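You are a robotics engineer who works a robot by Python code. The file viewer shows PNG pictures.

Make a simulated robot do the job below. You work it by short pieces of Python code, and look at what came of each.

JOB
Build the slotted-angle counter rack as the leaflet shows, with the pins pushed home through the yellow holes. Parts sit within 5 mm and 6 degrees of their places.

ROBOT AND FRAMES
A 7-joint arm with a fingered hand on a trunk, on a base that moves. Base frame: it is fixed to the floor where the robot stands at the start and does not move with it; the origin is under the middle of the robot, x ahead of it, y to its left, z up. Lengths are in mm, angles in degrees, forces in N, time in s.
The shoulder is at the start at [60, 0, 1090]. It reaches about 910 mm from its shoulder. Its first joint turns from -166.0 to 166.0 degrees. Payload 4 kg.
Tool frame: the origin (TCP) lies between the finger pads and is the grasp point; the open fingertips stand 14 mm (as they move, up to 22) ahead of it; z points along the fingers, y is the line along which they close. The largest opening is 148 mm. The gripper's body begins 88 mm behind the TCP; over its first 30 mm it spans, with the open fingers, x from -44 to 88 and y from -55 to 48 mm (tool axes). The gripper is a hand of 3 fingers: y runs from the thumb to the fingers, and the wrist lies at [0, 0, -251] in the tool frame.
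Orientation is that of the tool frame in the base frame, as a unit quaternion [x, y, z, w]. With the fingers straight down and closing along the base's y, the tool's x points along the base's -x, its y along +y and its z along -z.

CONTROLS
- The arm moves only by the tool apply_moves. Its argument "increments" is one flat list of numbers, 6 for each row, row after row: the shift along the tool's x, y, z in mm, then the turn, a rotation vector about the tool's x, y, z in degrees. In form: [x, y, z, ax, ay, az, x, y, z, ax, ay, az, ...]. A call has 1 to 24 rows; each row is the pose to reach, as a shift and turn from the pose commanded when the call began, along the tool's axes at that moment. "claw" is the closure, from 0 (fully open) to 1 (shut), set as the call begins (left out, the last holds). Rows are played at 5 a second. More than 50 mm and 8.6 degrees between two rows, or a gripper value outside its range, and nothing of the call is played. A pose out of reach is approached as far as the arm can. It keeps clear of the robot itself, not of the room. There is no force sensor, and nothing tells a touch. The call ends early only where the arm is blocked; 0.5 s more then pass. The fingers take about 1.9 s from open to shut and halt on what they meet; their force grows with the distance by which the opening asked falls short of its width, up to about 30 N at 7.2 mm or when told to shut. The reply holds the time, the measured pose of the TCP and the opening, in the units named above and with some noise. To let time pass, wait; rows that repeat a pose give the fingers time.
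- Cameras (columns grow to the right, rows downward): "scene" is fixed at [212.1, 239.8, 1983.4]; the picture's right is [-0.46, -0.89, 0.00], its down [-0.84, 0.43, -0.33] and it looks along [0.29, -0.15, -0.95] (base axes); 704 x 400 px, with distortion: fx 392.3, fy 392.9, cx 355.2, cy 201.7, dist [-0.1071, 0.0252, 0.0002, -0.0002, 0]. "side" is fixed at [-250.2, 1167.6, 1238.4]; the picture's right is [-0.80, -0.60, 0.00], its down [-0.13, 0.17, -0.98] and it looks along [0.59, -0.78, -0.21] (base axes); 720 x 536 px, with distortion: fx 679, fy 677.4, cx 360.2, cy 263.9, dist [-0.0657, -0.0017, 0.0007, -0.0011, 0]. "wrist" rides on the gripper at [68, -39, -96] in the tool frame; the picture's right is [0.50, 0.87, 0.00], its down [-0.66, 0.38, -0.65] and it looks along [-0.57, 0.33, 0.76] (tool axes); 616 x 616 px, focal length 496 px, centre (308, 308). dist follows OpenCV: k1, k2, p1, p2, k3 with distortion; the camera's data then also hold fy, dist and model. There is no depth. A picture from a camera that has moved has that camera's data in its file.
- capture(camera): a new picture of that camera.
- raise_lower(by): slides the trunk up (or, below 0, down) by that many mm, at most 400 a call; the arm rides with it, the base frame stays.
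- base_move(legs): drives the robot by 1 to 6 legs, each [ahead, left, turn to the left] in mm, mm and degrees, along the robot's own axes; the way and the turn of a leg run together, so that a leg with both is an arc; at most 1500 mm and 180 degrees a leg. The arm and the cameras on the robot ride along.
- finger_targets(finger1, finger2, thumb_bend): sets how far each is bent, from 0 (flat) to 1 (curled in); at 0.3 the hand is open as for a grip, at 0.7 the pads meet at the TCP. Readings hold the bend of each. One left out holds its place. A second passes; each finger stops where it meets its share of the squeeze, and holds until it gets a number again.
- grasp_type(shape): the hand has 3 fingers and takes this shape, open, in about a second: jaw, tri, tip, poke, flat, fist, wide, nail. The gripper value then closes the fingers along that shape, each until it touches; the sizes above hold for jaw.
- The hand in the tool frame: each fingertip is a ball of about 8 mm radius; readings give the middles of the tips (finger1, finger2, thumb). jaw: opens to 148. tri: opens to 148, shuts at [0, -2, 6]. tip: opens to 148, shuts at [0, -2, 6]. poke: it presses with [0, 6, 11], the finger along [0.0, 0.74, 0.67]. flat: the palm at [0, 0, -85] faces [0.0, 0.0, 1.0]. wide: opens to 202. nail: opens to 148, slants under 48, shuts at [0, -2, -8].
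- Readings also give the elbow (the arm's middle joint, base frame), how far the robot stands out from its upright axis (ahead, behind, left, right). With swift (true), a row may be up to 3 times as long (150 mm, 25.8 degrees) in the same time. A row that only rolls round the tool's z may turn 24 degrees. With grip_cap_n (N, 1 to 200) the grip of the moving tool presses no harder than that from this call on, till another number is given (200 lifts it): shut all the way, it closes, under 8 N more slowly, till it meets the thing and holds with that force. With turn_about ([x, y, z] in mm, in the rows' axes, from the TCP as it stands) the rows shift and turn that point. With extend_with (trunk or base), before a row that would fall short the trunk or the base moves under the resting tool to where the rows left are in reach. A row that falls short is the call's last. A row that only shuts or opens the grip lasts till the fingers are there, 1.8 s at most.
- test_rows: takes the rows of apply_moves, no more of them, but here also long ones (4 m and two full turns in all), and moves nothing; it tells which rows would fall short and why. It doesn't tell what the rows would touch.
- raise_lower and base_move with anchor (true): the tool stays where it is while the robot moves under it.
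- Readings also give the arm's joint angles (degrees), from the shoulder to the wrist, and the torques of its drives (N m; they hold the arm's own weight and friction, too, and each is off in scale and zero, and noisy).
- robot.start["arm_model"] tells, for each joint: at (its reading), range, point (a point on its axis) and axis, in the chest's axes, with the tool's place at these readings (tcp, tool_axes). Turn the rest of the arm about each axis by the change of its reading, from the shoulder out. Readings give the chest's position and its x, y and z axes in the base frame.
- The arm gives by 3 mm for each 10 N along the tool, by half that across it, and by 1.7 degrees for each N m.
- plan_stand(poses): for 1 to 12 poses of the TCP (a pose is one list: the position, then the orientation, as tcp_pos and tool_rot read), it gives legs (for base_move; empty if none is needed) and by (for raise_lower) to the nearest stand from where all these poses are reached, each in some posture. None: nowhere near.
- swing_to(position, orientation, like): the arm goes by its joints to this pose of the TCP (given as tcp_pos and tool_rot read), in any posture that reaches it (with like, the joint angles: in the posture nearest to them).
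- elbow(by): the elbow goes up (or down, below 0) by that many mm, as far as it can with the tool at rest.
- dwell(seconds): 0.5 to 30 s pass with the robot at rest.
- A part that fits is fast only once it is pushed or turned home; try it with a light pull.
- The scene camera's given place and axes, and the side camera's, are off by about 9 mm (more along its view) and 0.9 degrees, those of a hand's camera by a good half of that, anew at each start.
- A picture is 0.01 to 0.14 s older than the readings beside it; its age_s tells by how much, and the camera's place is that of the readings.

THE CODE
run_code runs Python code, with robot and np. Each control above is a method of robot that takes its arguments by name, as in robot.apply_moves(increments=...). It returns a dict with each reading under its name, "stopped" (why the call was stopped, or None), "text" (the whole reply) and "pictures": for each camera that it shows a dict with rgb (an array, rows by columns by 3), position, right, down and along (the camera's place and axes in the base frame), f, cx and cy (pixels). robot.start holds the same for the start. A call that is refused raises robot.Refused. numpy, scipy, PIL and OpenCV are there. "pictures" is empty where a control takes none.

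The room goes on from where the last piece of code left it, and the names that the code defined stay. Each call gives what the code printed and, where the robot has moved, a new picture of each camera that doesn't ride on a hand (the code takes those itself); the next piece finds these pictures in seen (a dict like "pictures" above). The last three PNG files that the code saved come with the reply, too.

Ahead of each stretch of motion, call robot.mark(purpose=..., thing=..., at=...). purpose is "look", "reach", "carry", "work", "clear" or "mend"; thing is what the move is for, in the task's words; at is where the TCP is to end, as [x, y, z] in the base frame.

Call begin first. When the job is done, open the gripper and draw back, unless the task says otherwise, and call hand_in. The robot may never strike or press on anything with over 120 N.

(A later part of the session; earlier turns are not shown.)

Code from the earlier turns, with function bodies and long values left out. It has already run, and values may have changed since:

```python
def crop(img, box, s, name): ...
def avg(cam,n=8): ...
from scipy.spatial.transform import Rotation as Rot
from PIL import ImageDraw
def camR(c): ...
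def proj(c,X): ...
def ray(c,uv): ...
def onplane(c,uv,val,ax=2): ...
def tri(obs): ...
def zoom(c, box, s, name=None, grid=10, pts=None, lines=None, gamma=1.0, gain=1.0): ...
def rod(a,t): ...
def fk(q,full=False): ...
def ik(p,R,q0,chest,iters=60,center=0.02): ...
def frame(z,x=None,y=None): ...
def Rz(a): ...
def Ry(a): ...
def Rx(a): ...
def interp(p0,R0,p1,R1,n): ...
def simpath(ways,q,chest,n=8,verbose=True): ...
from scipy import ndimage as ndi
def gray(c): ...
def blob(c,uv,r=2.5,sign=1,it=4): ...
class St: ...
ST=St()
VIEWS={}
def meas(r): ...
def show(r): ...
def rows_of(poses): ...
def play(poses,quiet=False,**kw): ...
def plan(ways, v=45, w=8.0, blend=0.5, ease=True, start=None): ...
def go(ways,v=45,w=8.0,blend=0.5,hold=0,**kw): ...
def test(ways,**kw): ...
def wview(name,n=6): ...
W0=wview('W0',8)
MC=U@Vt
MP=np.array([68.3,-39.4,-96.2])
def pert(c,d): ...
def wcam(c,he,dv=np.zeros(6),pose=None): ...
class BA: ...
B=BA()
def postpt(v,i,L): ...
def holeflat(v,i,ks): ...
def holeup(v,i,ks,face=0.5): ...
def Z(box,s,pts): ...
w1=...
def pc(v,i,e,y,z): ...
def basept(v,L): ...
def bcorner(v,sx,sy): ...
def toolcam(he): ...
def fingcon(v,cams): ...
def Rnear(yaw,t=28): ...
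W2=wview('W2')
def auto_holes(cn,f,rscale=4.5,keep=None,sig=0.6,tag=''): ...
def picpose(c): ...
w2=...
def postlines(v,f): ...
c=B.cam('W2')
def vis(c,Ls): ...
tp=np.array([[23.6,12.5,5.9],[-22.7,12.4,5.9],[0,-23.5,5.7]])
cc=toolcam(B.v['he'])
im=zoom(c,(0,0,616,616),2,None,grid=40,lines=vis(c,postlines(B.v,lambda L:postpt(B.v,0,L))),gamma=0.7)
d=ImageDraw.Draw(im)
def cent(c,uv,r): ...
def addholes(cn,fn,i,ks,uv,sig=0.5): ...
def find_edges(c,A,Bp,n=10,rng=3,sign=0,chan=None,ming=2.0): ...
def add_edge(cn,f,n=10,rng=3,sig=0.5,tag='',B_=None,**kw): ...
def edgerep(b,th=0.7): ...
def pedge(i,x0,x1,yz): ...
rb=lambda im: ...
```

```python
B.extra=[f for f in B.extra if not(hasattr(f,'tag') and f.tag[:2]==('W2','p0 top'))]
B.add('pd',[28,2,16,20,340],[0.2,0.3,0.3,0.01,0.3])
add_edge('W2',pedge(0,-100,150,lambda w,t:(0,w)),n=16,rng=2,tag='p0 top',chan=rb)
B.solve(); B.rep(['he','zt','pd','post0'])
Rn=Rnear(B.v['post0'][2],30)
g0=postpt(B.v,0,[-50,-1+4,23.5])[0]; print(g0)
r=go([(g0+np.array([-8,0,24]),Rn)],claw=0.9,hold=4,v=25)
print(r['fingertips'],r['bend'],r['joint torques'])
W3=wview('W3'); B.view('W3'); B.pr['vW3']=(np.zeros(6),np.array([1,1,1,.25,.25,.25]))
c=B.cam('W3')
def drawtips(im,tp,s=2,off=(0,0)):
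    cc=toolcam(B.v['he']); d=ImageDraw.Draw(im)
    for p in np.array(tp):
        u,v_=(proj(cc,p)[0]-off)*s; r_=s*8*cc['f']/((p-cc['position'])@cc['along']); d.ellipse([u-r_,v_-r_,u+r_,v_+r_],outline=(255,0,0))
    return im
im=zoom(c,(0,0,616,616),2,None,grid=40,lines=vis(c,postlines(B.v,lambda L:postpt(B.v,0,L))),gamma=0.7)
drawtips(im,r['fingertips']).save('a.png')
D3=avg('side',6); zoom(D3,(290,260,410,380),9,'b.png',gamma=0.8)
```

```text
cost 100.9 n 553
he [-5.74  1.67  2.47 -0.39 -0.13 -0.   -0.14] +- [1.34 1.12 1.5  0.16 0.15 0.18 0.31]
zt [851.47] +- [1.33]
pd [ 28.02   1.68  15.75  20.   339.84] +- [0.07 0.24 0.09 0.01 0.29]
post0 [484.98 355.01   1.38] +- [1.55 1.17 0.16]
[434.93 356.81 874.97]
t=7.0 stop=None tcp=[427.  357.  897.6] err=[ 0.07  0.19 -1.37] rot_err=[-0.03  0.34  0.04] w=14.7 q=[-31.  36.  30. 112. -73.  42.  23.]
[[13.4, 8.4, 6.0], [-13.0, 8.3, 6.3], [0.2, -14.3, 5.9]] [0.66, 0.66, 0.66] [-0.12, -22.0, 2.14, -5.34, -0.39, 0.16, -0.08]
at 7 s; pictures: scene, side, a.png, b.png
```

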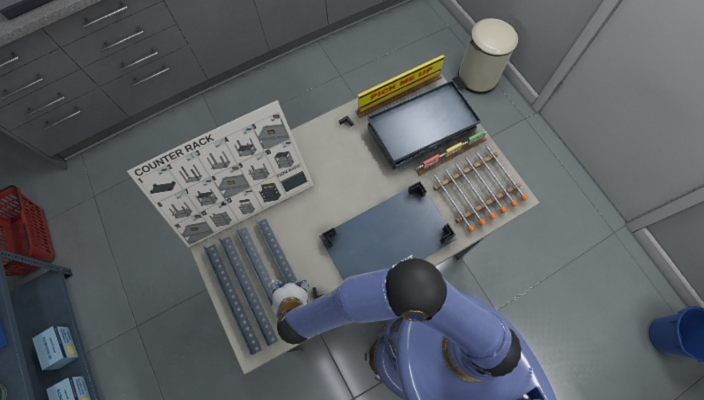

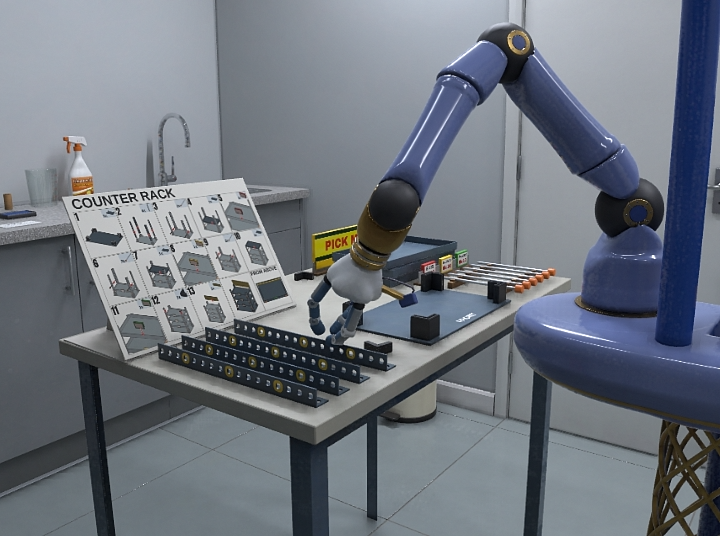

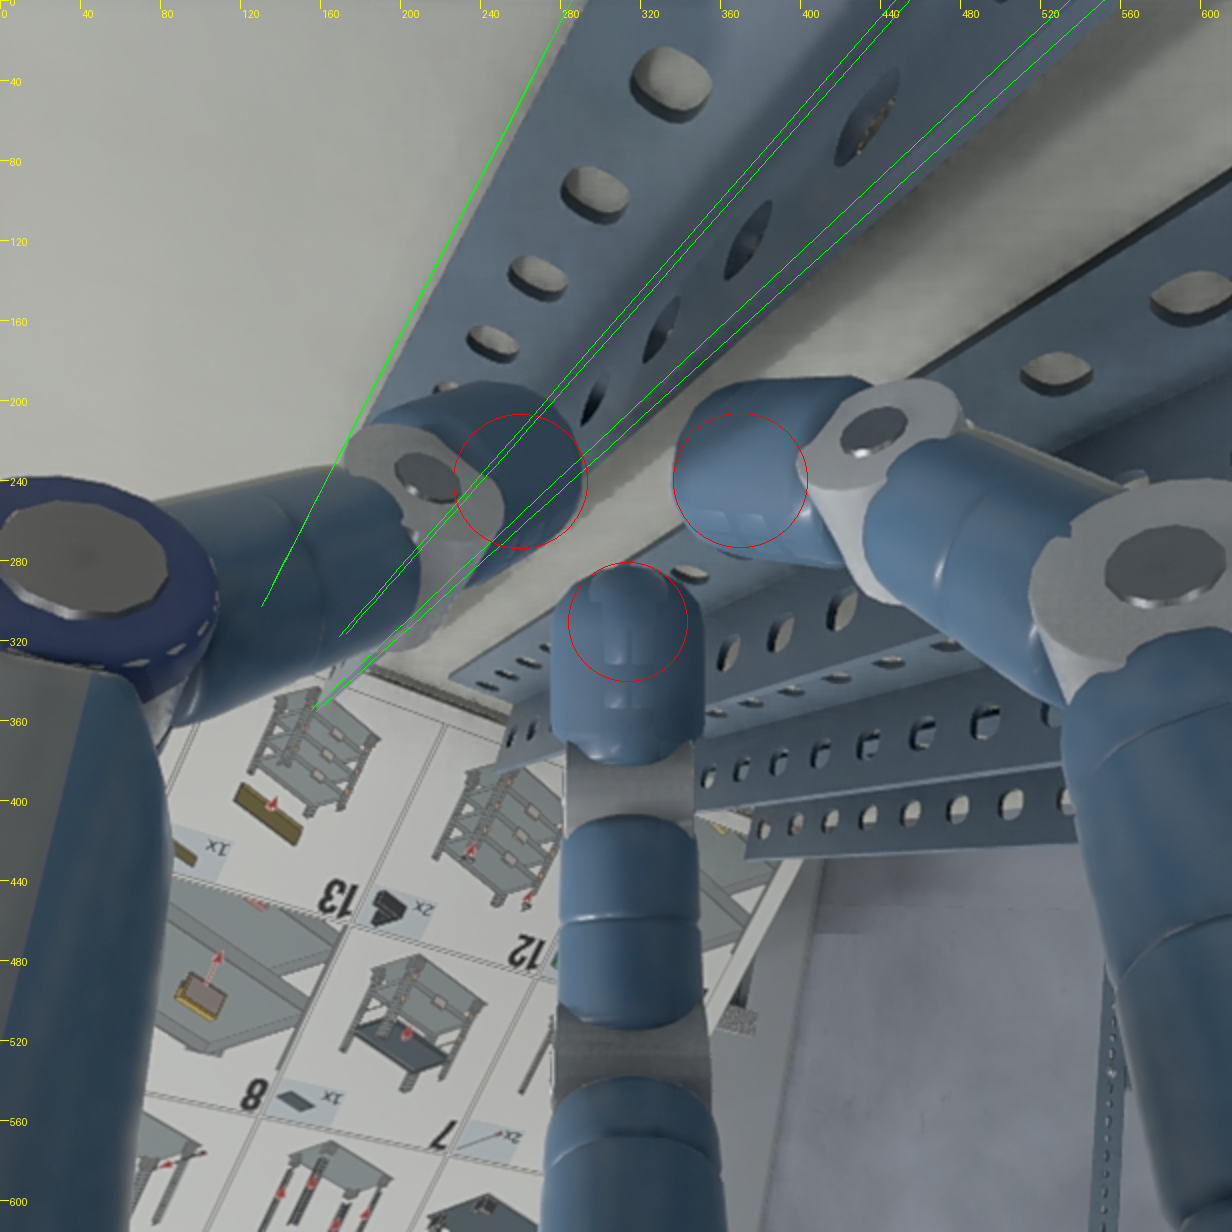

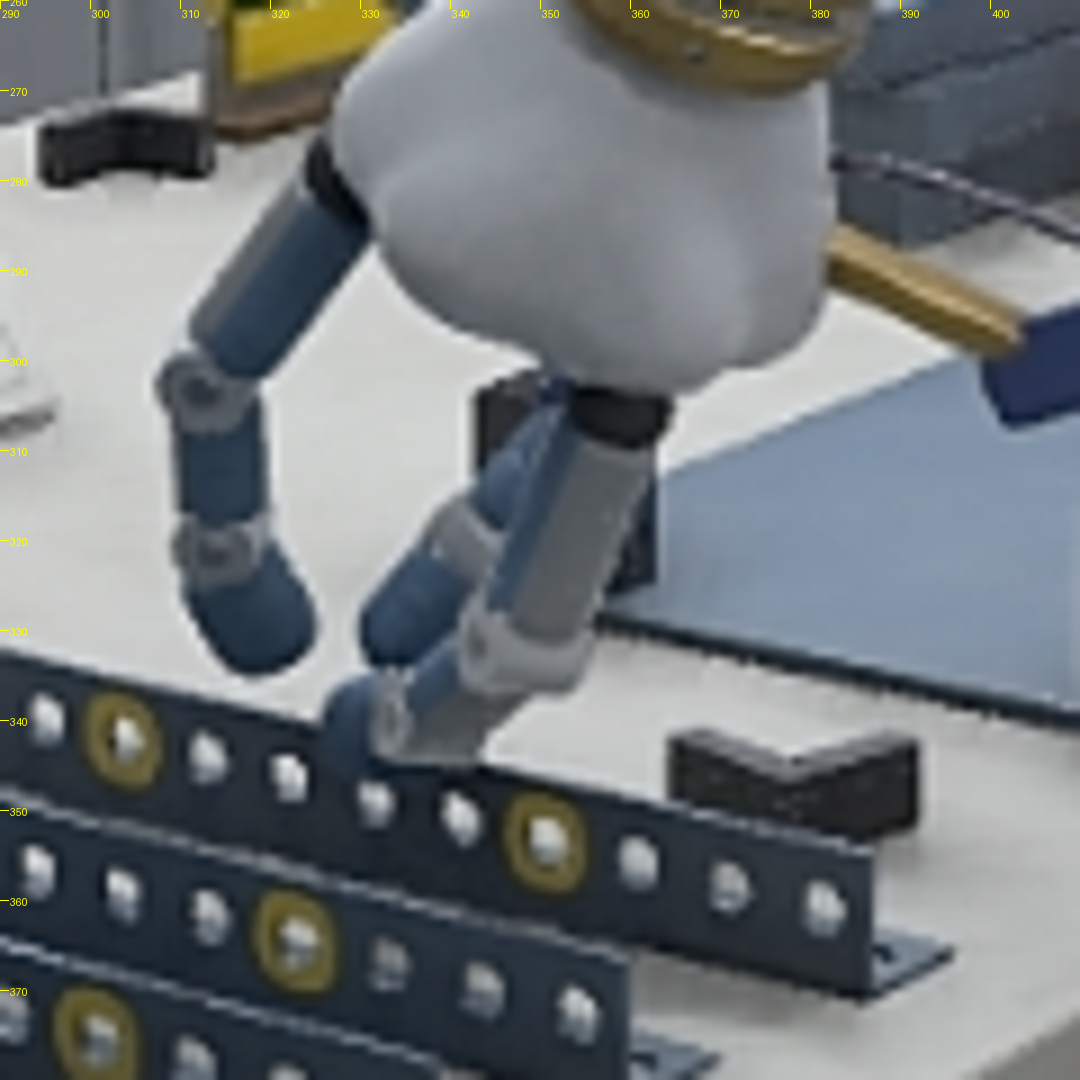

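```python
c=B.cam('W3')
print(np.round(proj(c,holeflat(B.v,0,range(17)))*2).tolist()); print(np.round(proj(c,holeflat(B.v,1,range(17)))*2).tolist()); print(np.round(proj(c,holeup(B.v,3,range(17)))*2).tolist())
def snap(cn,fn,i,uvs):
    c=B.cam(cn); P=proj(c,fn(B.v,i,range(17))); uvs=np.array(uvs,float)/2
    ks=[int(np.argmin(np.linalg.norm(P-u,axis=1))) for u in uvs]; print(ks); addholes(cn,fn,i,ks,uvs)
snap('W3',holeflat,0,[(672,80),(595,191),(538,274),(492,341)])
snap('W3',holeflat,1,[(1195,294),(1057,369),(690,573),(507,674),(487,686)])
snap('W3',holeup,3,[(1012,804),(957,809),(910,814),(868,818)])
B.solve()
add_edge('W3',pedge(0,-80,-10,lambda w,t:(-w,0)),rng=3,tag='p0 tip',chan=rb)
add_edge('W3',pedge(0,-85,-35,lambda w,t:(0,w)),rng=3,tag='p0 top',chan=rb)
B.solve(); B.res(B.v,1.0); edgerep(B); B.rep(['he','zt','pd','post0'])
def viewerr(n):
    c=VIEWS[n]; p,R=c['tcp']; dv=B.v['v'+n]; p=p+dv[:3]; R=Rot.from_rotvec(np.radians(dv[3:])).as_matrix()@R
    o=[]
    for (p2,R2) in (c['cmd'],c['tcp'],picpose(c)): o.append(np.r_[p-p2,np.degrees(Rot.from_matrix(R@R2.T).as_rotvec())])
    print(n,'fit-cmd',o[0],'fit-tcp',o[1],'fit-pic',o[2])
for n in VIEWS: viewerr(n)
```

```text
[[1589.0, -1305.0], [1150.0, -650.0], [913.0, -295.0], [764.0, -73.0], [662.0, 79.0], [587.0, 189.0], [531.0, 274.0], [487.0, 340.0], [451.0, 393.0], [421.0, 437.0], [396.0, 474.0], [375.0, 506.0], [357.0, 533.0], [342.0, 556.0], [328.0, 577.0], [315.0, 595.0], [305.0, 611.0]]
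[[2014.0, -171.0], [1624.0, 47.0], [1367.0, 191.0], [1185.0, 293.0], [1049.0, 369.0], [943.0, 428.0], [859.0, 475.0], [790.0, 514.0], [733.0, 546.0], [685.0, 572.0], [644.0, 596.0], [608.0, 616.0], [577.0, 633.0], [550.0, 648.0], [525.0, 662.0], [503.0, 674.0], [484.0, 685.0]]
[[2559.0, 660.0], [2197.0, 695.0], [1929.0, 720.0], [1722.0, 740.0], [1557.0, 756.0], [1423.0, 769.0], [1312.0, 779.0], [1218.0, 788.0], [1138.0, 796.0], [1069.0, 802.0], [1008.0, 808.0], [955.0, 813.0], [908.0, 818.0], [866.0, 822.0], [828.0, 826.0], [793.0, 829.0], [762.0, 832.0]]
[4, 5, 6, 7]
W3 0 3.45; [3, 4, 9, 15, 16]
W3 1 3.25; [10, 11, 12, 13]
W3 3 1.66; cost 152.3 n 585
cost 162.0 n 604
D topn3 max 1.12 mean [-1.12 -0.02]
S signTL max 1.24 mean [0.37 1.24]
W3 holeflat0 max 1.47 mean [-0.43 -0.27]
W3 holeflat1 max 3.53 mean [ 0.33 -0.31]
('W1', 'p0 top', 0.5) 10 mean 0.06 max 1.02
he [-5.82  1.66  2.57 -0.48 -0.17  0.02 -0.16] +- [1.32 1.11 1.48 0.15 0.14 0.17 0.31]
zt [851.41] +- [1.31]
pd [ 27.97   1.65  15.64  20.   339.84] +- [0.07 0.23 0.08 0.01 0.29]
post0 [484.98 355.7    1.39] +- [1.52 1.13 0.16]
W0 fit-cmd [ 0.13  0.48  0.31 -0.16 -0.07 -0.04] fit-tcp [ 0.33  0.28  0.11 -0.16 -0.07  0.08] fit-pic [ 1.13  0.46 -0.52 -0.15 -0.04  0.02]
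W1 fit-cmd [-0.54 -0.59 -0.02 -0.17  0.27 -0.19] fit-tcp [-0.04 -0.39 -0.52  0.11  0.04  0.03] fit-pic [ 2.12 -0.3  -1.86  0.06  0.15 -0.09]
W2 fit-cmd [ 1.32 -0.33 -0.51  0.03  0.    0.24] fit-tcp [ 0.34  1.14 -0.16  0.03  0.13  0.03] fit-pic [-0.16  0.39 -1.42  0.08  0.04  0.03]
W3 fit-cmd [ 0.   -0.88 -0.51  0.15  0.2   0.03] fit-tcp [-0.07 -1.08  0.86  0.18 -0.15 -0.01] fit-pic [ 1.54 -0.97 -0.99  0.17 -0.06 -0.05]
at 7 s; pictures: none, as the robot has not moved
```

```python
def avgpose(a,b):
    return (a[0]+b[0])/2, interp(a[0],a[1],b[0],b[1],2)[0][1]
def wv(name,n=4,contact=False):
    c=wview(name,n); c['rd']=c['tcp']
    if not contact: c['tcp']=avgpose(c['cmd'],c['tcp'])
    B.add('v'+name,np.zeros(6),[.7]*3+[.18]*3); return c
g0=postpt(B.v,0,[-50,-1+3.5,23.5])[0]
r=go([(g0,Rn)],v=15)
r=play([(g0,Rn)],claw=1.0); print(r['fingertips'],r['bend'],r['joint torques'])
robot.mark(purpose='carry',thing='first post to the back left socket',at=[520,180,1075])
r=go([(g0+[0,0,40],Rn)],v=20); print(r['fingertips'],r['bend'],r['joint torques'])
W4=wv('W4'); c=B.cam('W4')
im=zoom(c,(0,0,616,616),2,None,grid=40,lines=vis(c,postlines(B.v,lambda L:postpt(B.v,0,L)+[0,0,40])),gamma=0.7)
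drawtips(im,r['fingertips']).save('a.png')
D3=avg('side',6); zoom(D3,(220,250,410,380),7,'b.png',gamma=0.8)
```

```text
t=8.0 stop=None tcp=[435.7 356.5 874.8] err=[ 0.77 -0.49 -0.11] rot_err=[-0.14  0.34  0.01] w=14.4 q=[-32.  39.  28. 111. -77.  41.  26.]
t=9.5 stop=None tcp=[435.8 356.4 874.4] err=[ 0.87 -0.59 -0.51] rot_err=[-0.03  0.34  0.04] w=3.8 q=[-32.  39.  28. 111. -77.  41.  26.]
[[4.8, 4.9, 3.8], [-5.1, 4.3, 3.3], [-0.4, -7.9, 5.1]] [0.71, 0.71, 0.69] [-0.01, -23.94, 2.35, -5.85, -0.53, 0.25, -0.1]
t=10.9 stop=None tcp=[435.5 357.9 915.1] err=[0.57 0.91 0.19] rot_err=[-0.11  0.09 -0.1 ] w=3.8 q=[-30.  34.  31. 111. -70.  43.  18.]
[[4.8, 4.9, 3.8], [-5.1, 4.3, 3.3], [-0.4, -7.9, 5.1]] [0.71, 0.71, 0.69] [-0.37, -22.29, 2.02, -6.89, -0.78, 0.32, -0.08]
at 11 s; pictures: scene, side, a.png, b.png
```

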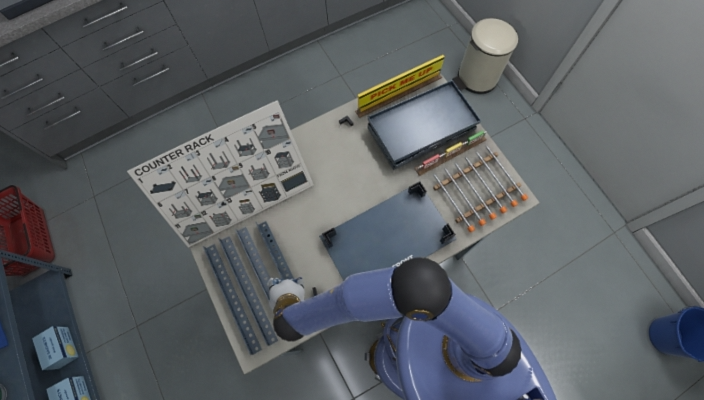

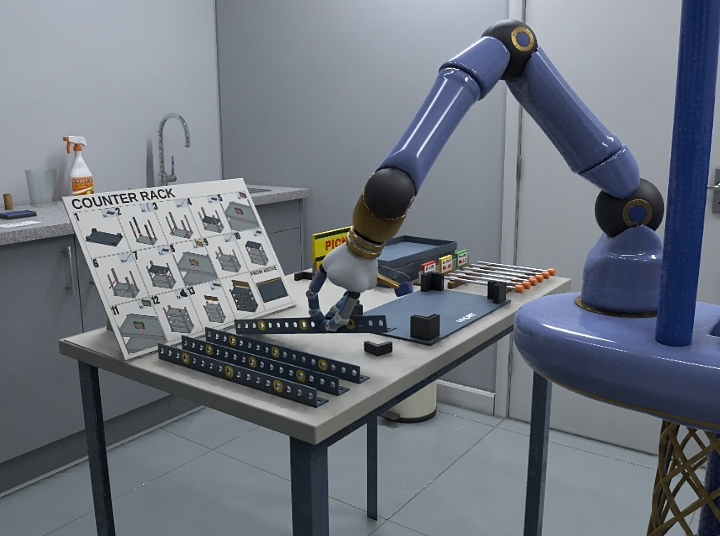

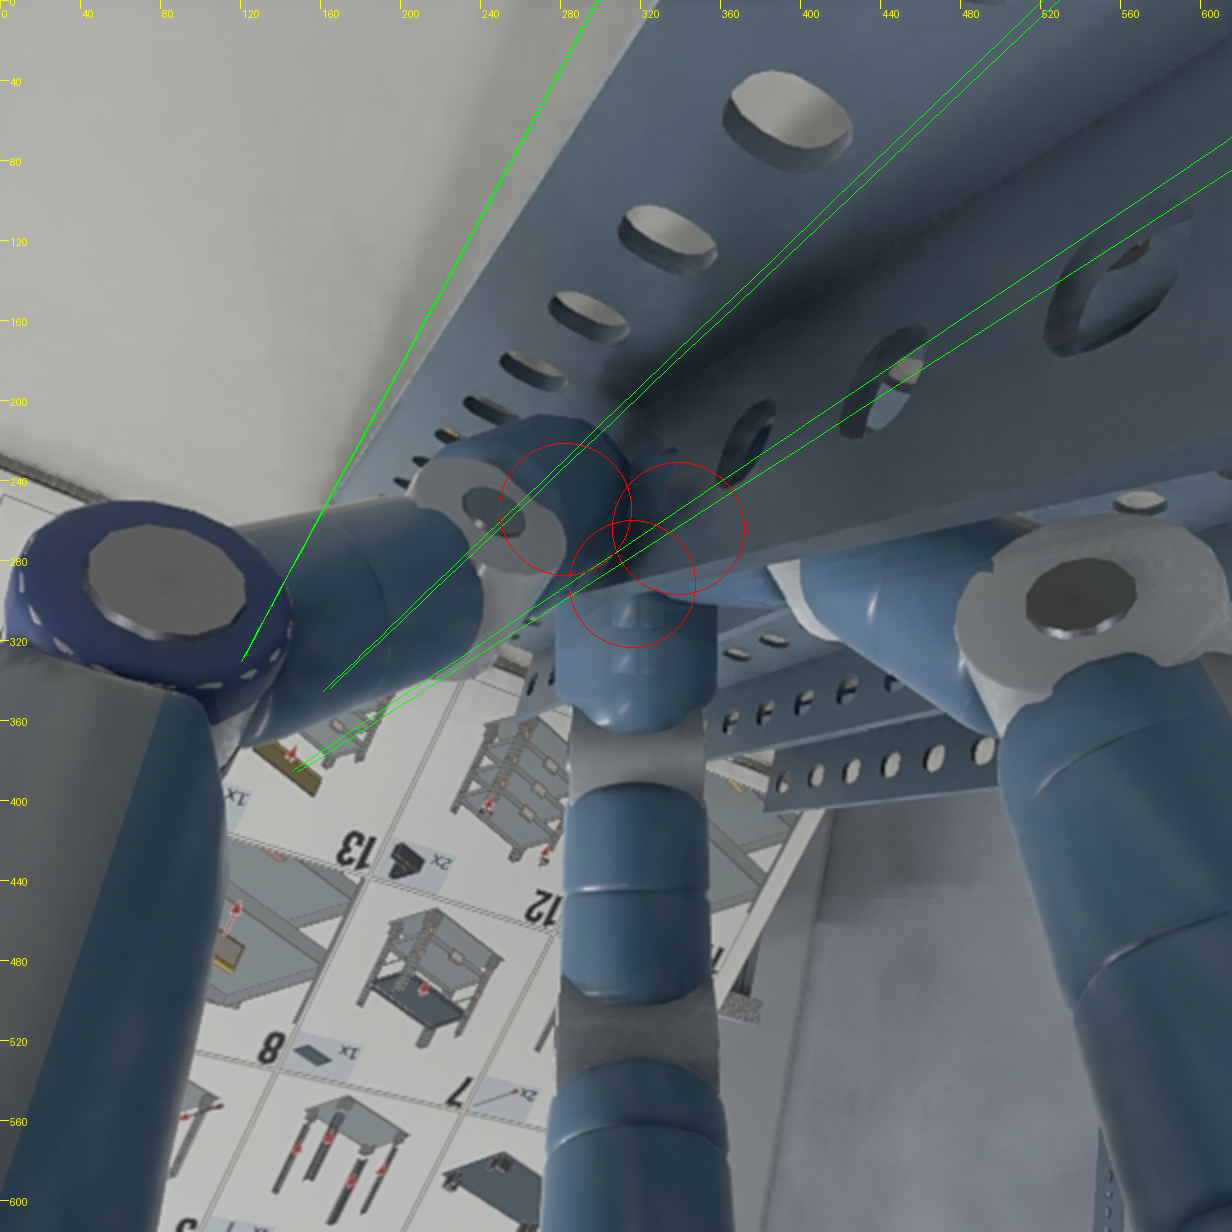

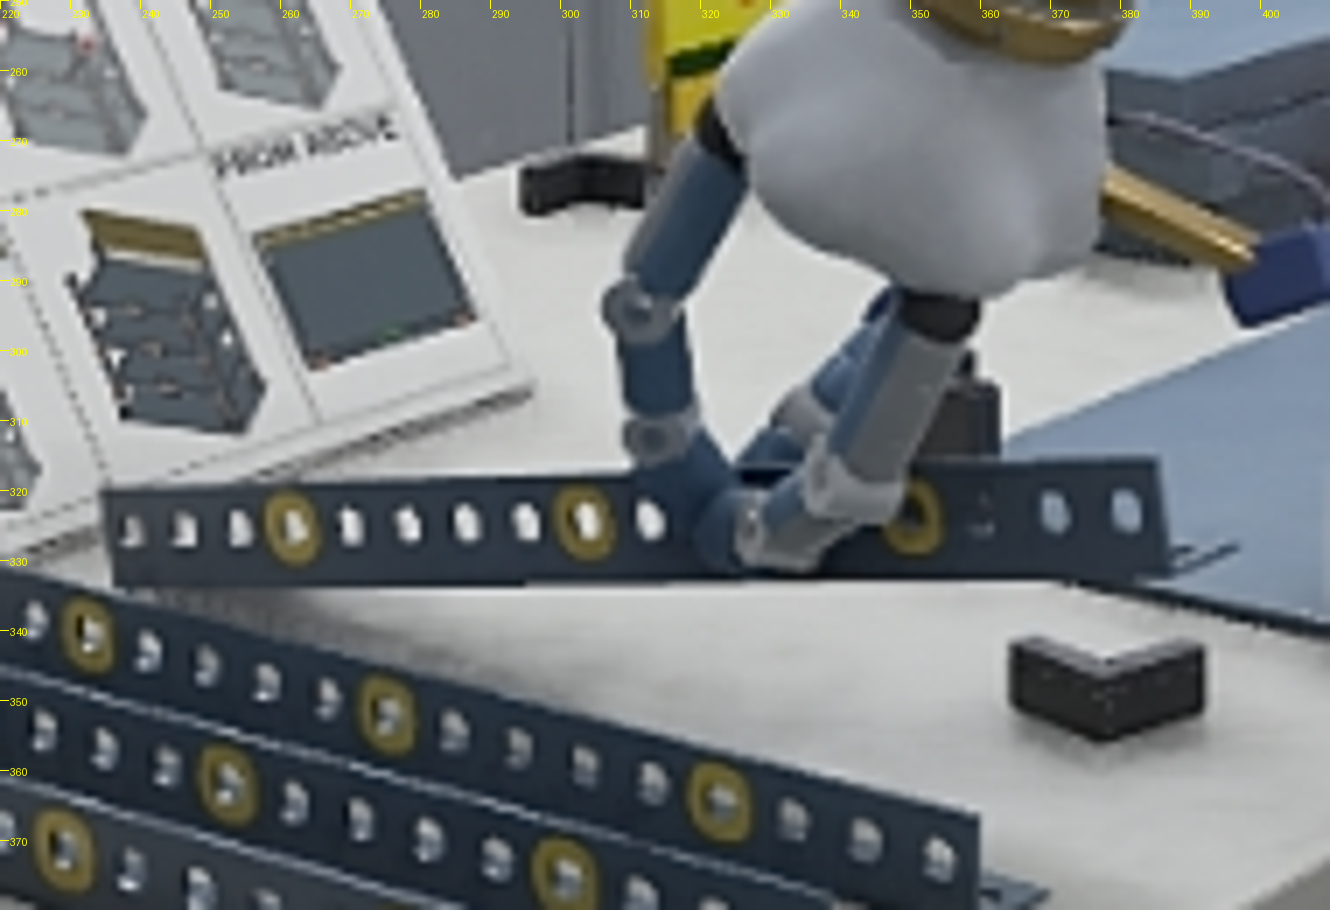

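```python
robot.mark(purpose='mend',thing='first post: grip it at its end so it hangs upright',at=[335,354,873])
r=go([(g0,Rn)],v=20)
r=play([(g0,Rn)],claw=0.86); print(r['fingertips'])
R1=Rnear(B.v['post0'][2],15)
g1=postpt(B.v,0,[-151.5,-1+3.5,21.8])[0]
r=go([(g1,R1)],v=35)
W5=wv('W5'); c=B.cam('W5')
im=zoom(c,(0,0,616,616),2,None,grid=40,lines=vis(c,postlines(B.v,lambda L:postpt(B.v,0,L))),gamma=0.7)
drawtips(im,r['fingertips']).save('a.png')
D3=avg('side',6); zoom(B.cam('D')|{'f32':D3['f32']},(220,250,420,390),7,'b.png',gamma=0.8,lines=postlines(B.v,lambda L:postpt(B.v,0,L))[:2])
```

```text
t=12.1 stop=None tcp=[435.4 357.2 874.5] err=[ 0.47  0.21 -0.41] rot_err=[-0.24 -0.13 -0.02] w=3.8 q=[-33.  39.  27. 111. -77.  41.  26.]
t=13.3 stop=None tcp=[435.3 357.9 874.3] err=[ 0.37  0.91 -0.61] rot_err=[-0.16 -0.13  0.12] w=20.3 q=[-33.  39.  27. 111. -77.  41.  26.]
[[14.9, 9.4, 5.1], [-14.4, 8.7, 6.0], [-0.1, -18.0, 6.6]]
t=14.7 stop=None tcp=[331.9 354.6 872.8] err=[-1.56  0.08 -0.41] rot_err=[-0.08 -0.06  0.1 ] w=20.7 q=[-28.  36.  39. 116. -58.  42.  16.]
at 15 s; pictures: scene, side, a.png, b.png
```

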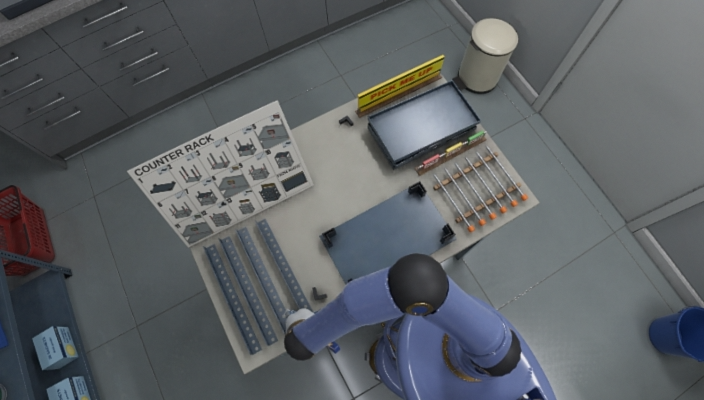

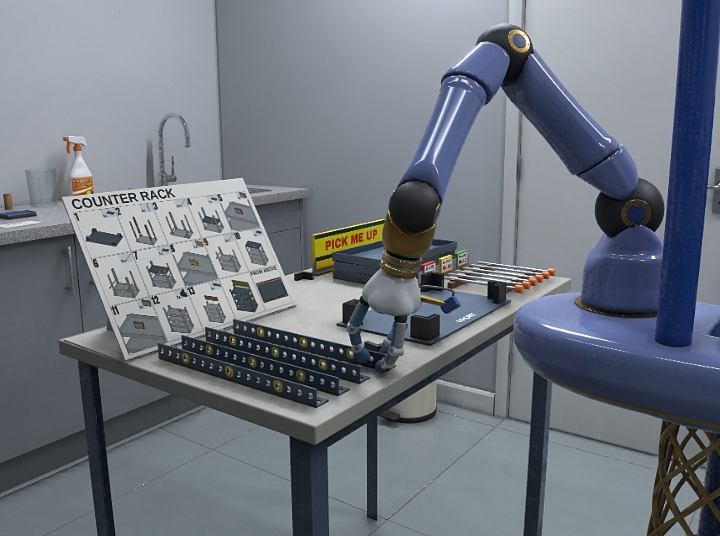

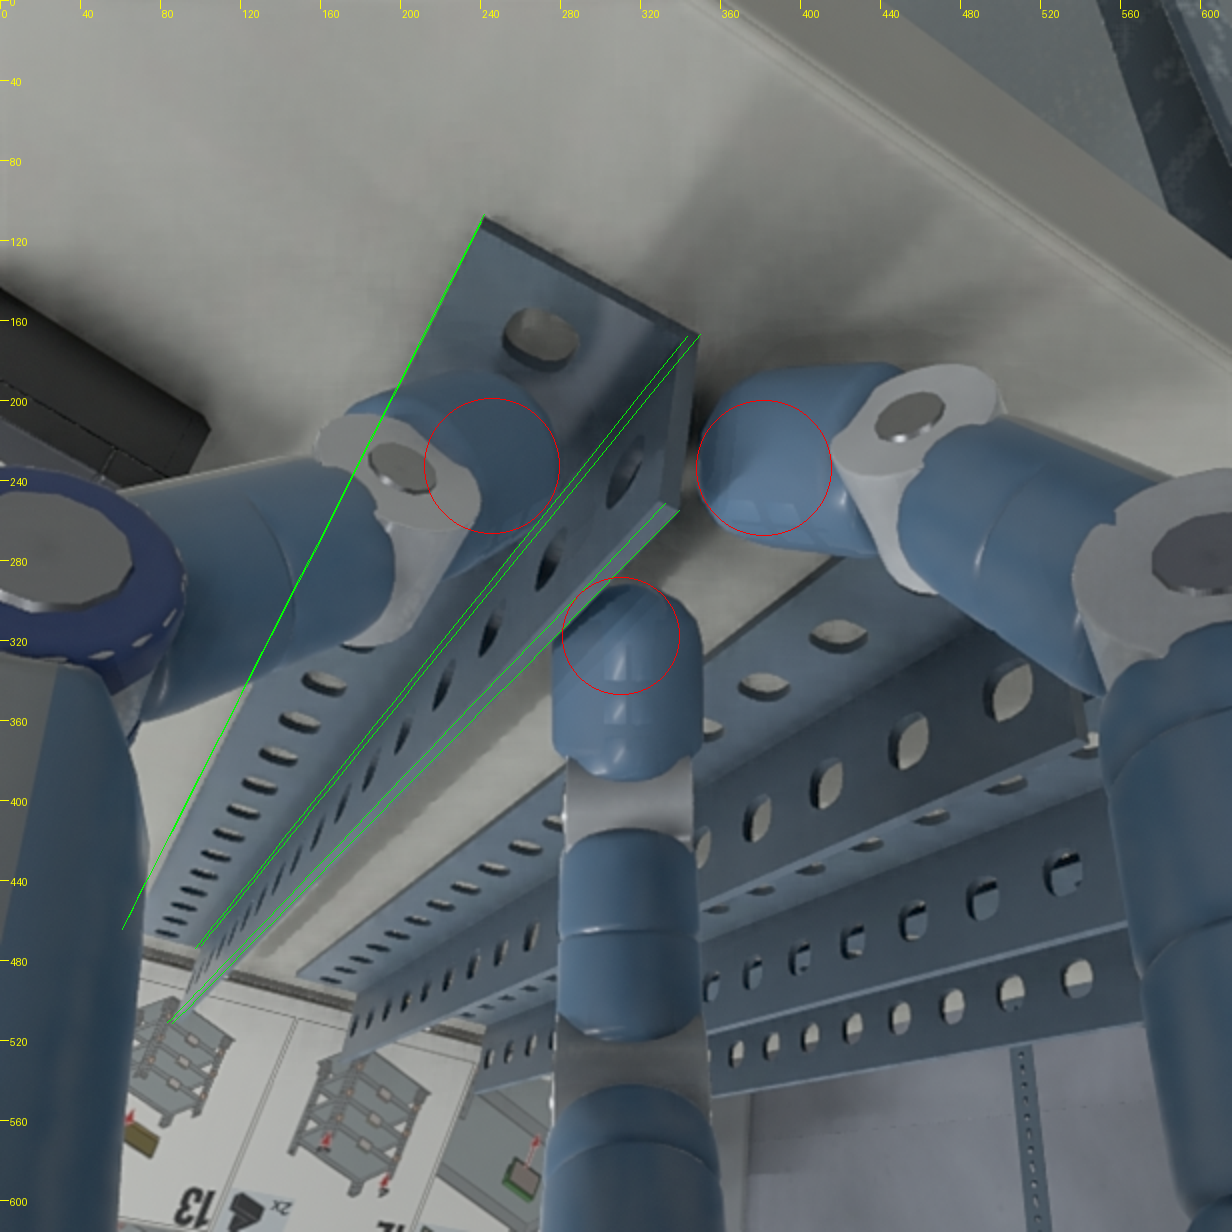

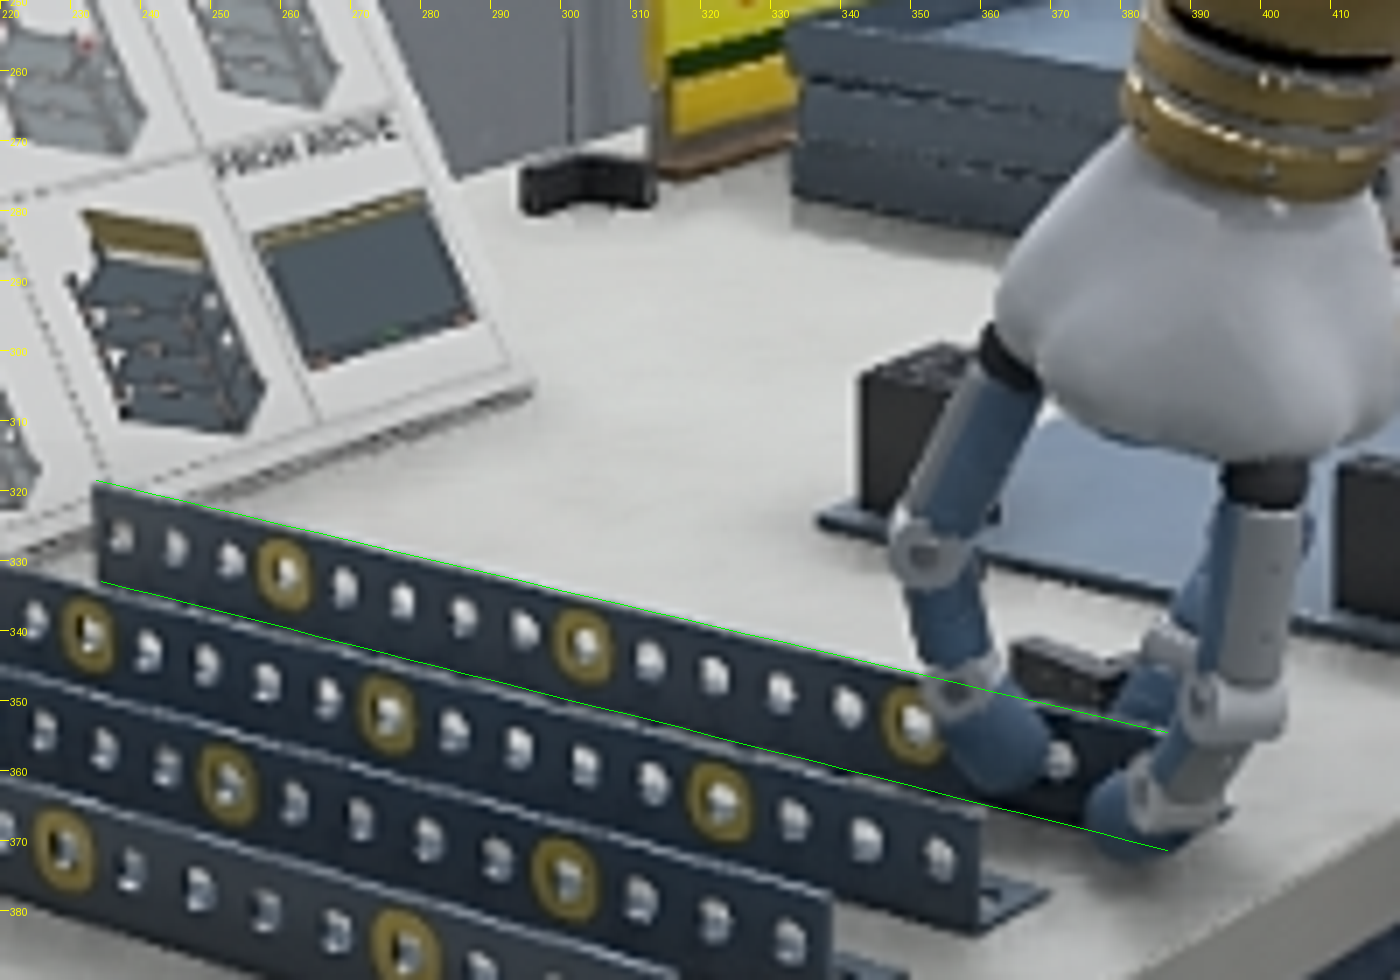

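```python
g1=postpt(B.v,0,[-149.5,-1+3.0,21.8])[0]
r=play([(g1,R1)]); r=play([(g1,R1)],claw=1.0); print(r['fingertips'])
robot.mark(purpose='carry',thing='first post to the back left socket',at=[510,195,1180])
def trunk(by,**kw):
    r=robot.raise_lower(by=by,**kw); z0=ST.last['chest position'][2]
    if not kw.get('anchor'): ST.p=ST.p+[0,0,by]
    ST.last=r; show(r); print(r['chest position'],r['trunk travel left (down, up)']); return r
r=trunk(60)
R2=Rnear(1.4,-8)
r=go([([385,356,1080],Rnear(1.4,2)),([410,356,1215],R2)],v=35)
print(r['fingertips'],r['joint torques'])
W6=wv('W6'); c=B.cam('W6')
im=zoom(c,(0,0,616,616),2,None,grid=40,gamma=0.7); drawtips(im,r['fingertips']).save('a.png')
D6=avg('side',6); zoom(D6,(240,100,440,380),4.5,'b.png',gamma=0.8)
```

```text
t=15.1 stop=None tcp=[335.1 354.4 873.3] err=[-0.37  0.33  0.09] rot_err=[-0.07  0.05 -0.01] w=20.7 q=[-28.  36.  39. 116. -58.  42.  15.]
t=16.4 stop=None tcp=[334.8 354.5 873.3] err=[-0.67  0.43  0.09] rot_err=[-0.08 -0.06  0.1 ] w=1.0 q=[-28.  36.  39. 116. -58.  42.  15.]
[[6.0, 4.0, 6.7], [-5.3, 2.7, 6.4], [0.1, -12.2, 6.4]]
t=17.7 stop=None tcp=[335.3 353.8 933.3] err=[-0.17 -0.27  0.09] rot_err=[-0.08 -0.06  0.1 ] w=2.1 q=[-27.  36.  39. 116. -58.  42.  15.]
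[-0.1, -0.4, 1147.7] [-585.0, 5.0]
t=20.3 stop=None tcp=[ 409.7  356.1 1215.3] err=[-0.3  0.1  0.3] rot_err=[-0.24  0.03  0.11] w=2.2 q=[-15.  39.  56.  58. -25. 100. -30.]
[[5.0, 2.4, 4.3], [-4.9, 2.7, 5.7], [0.4, -8.8, 5.0]] [-0.26, -23.74, 3.2, -6.87, 0.1, 0.1, -0.05]
at 20 s; pictures: scene, side, a.png, b.png
```

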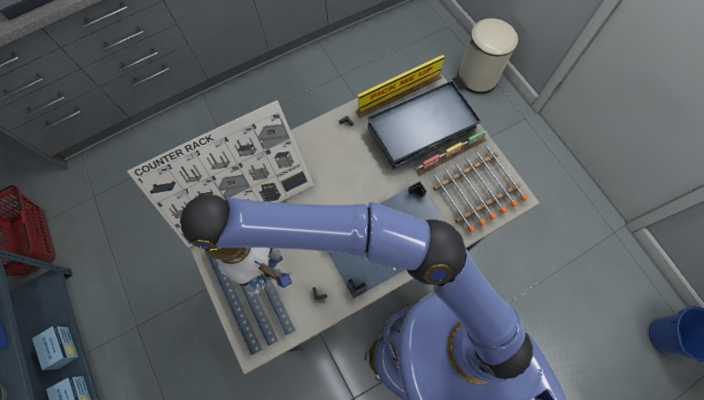

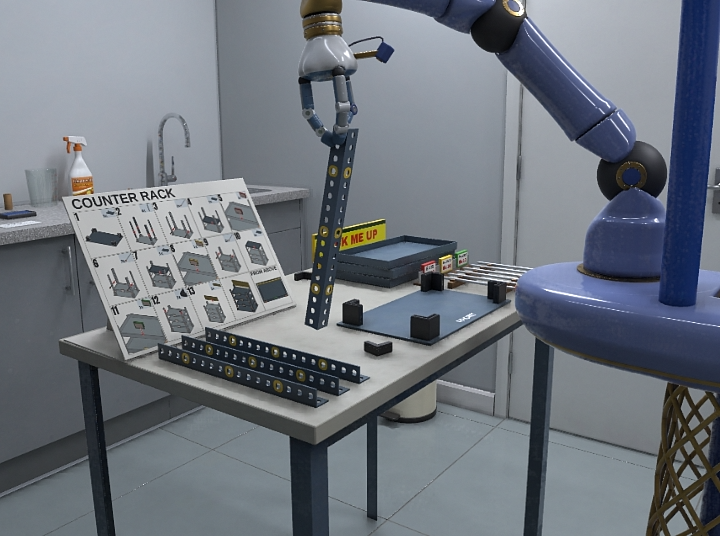

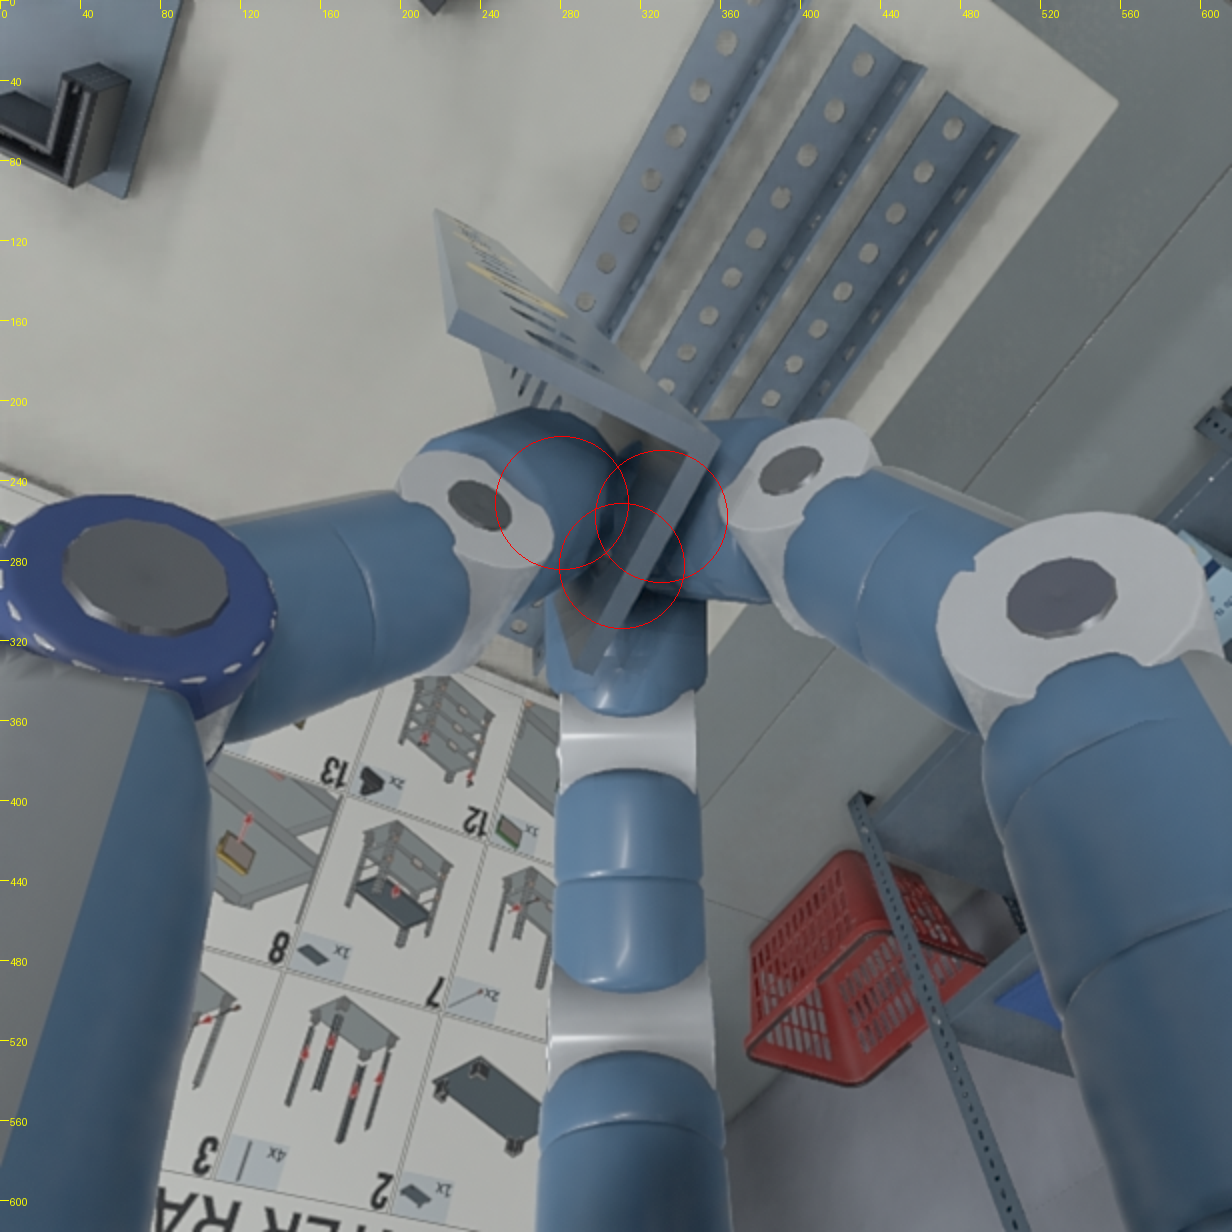

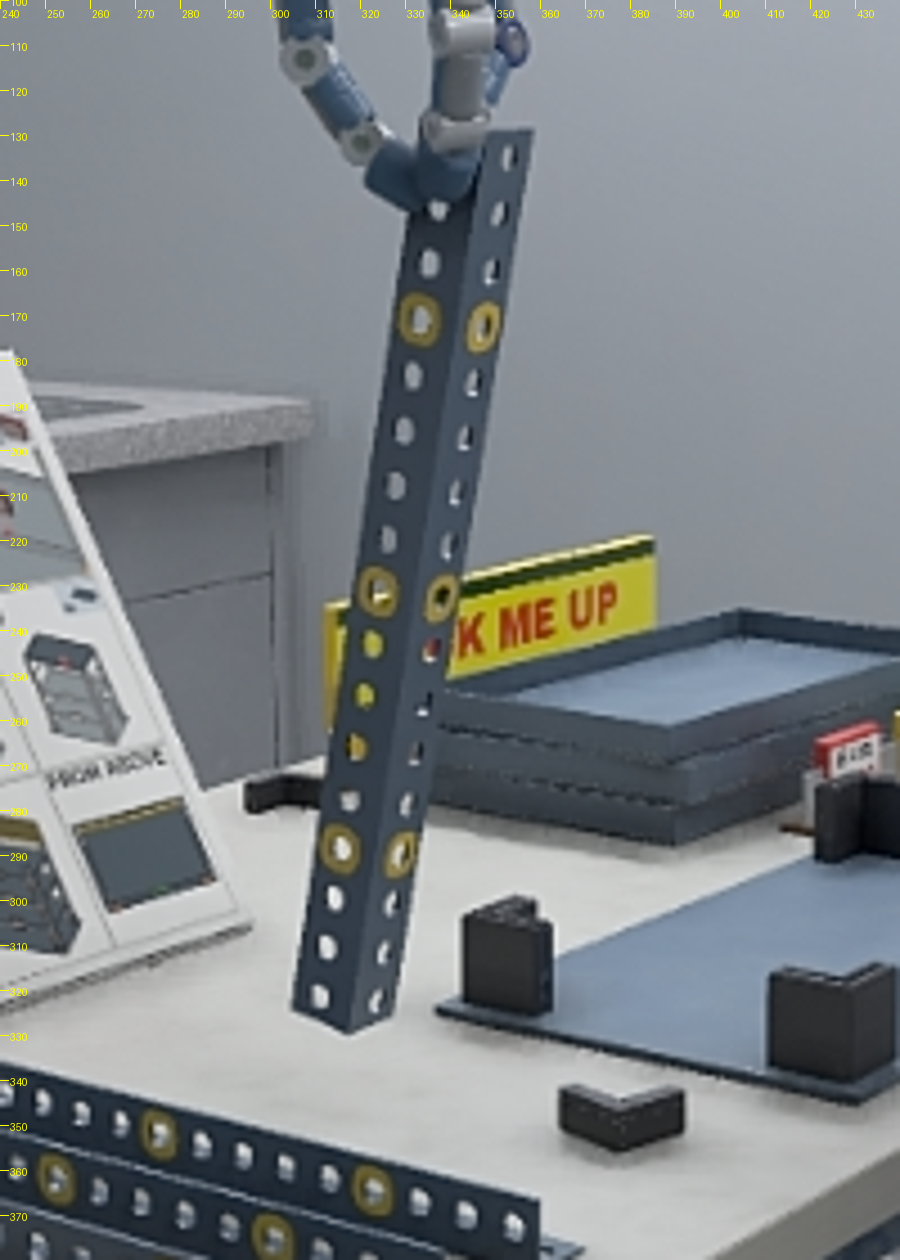

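```python
zoom(W6,(0,10,100,110),11,'a.png',gamma=0.5)
zoom(W0,(305,180,395,255),14,'b.png',gamma=0.45)
zoom(W6,(200,90,380,350),5,'c.png',gamma=0.8)
```

```text
at 20 s; pictures: a.png, b.png, c.png
```

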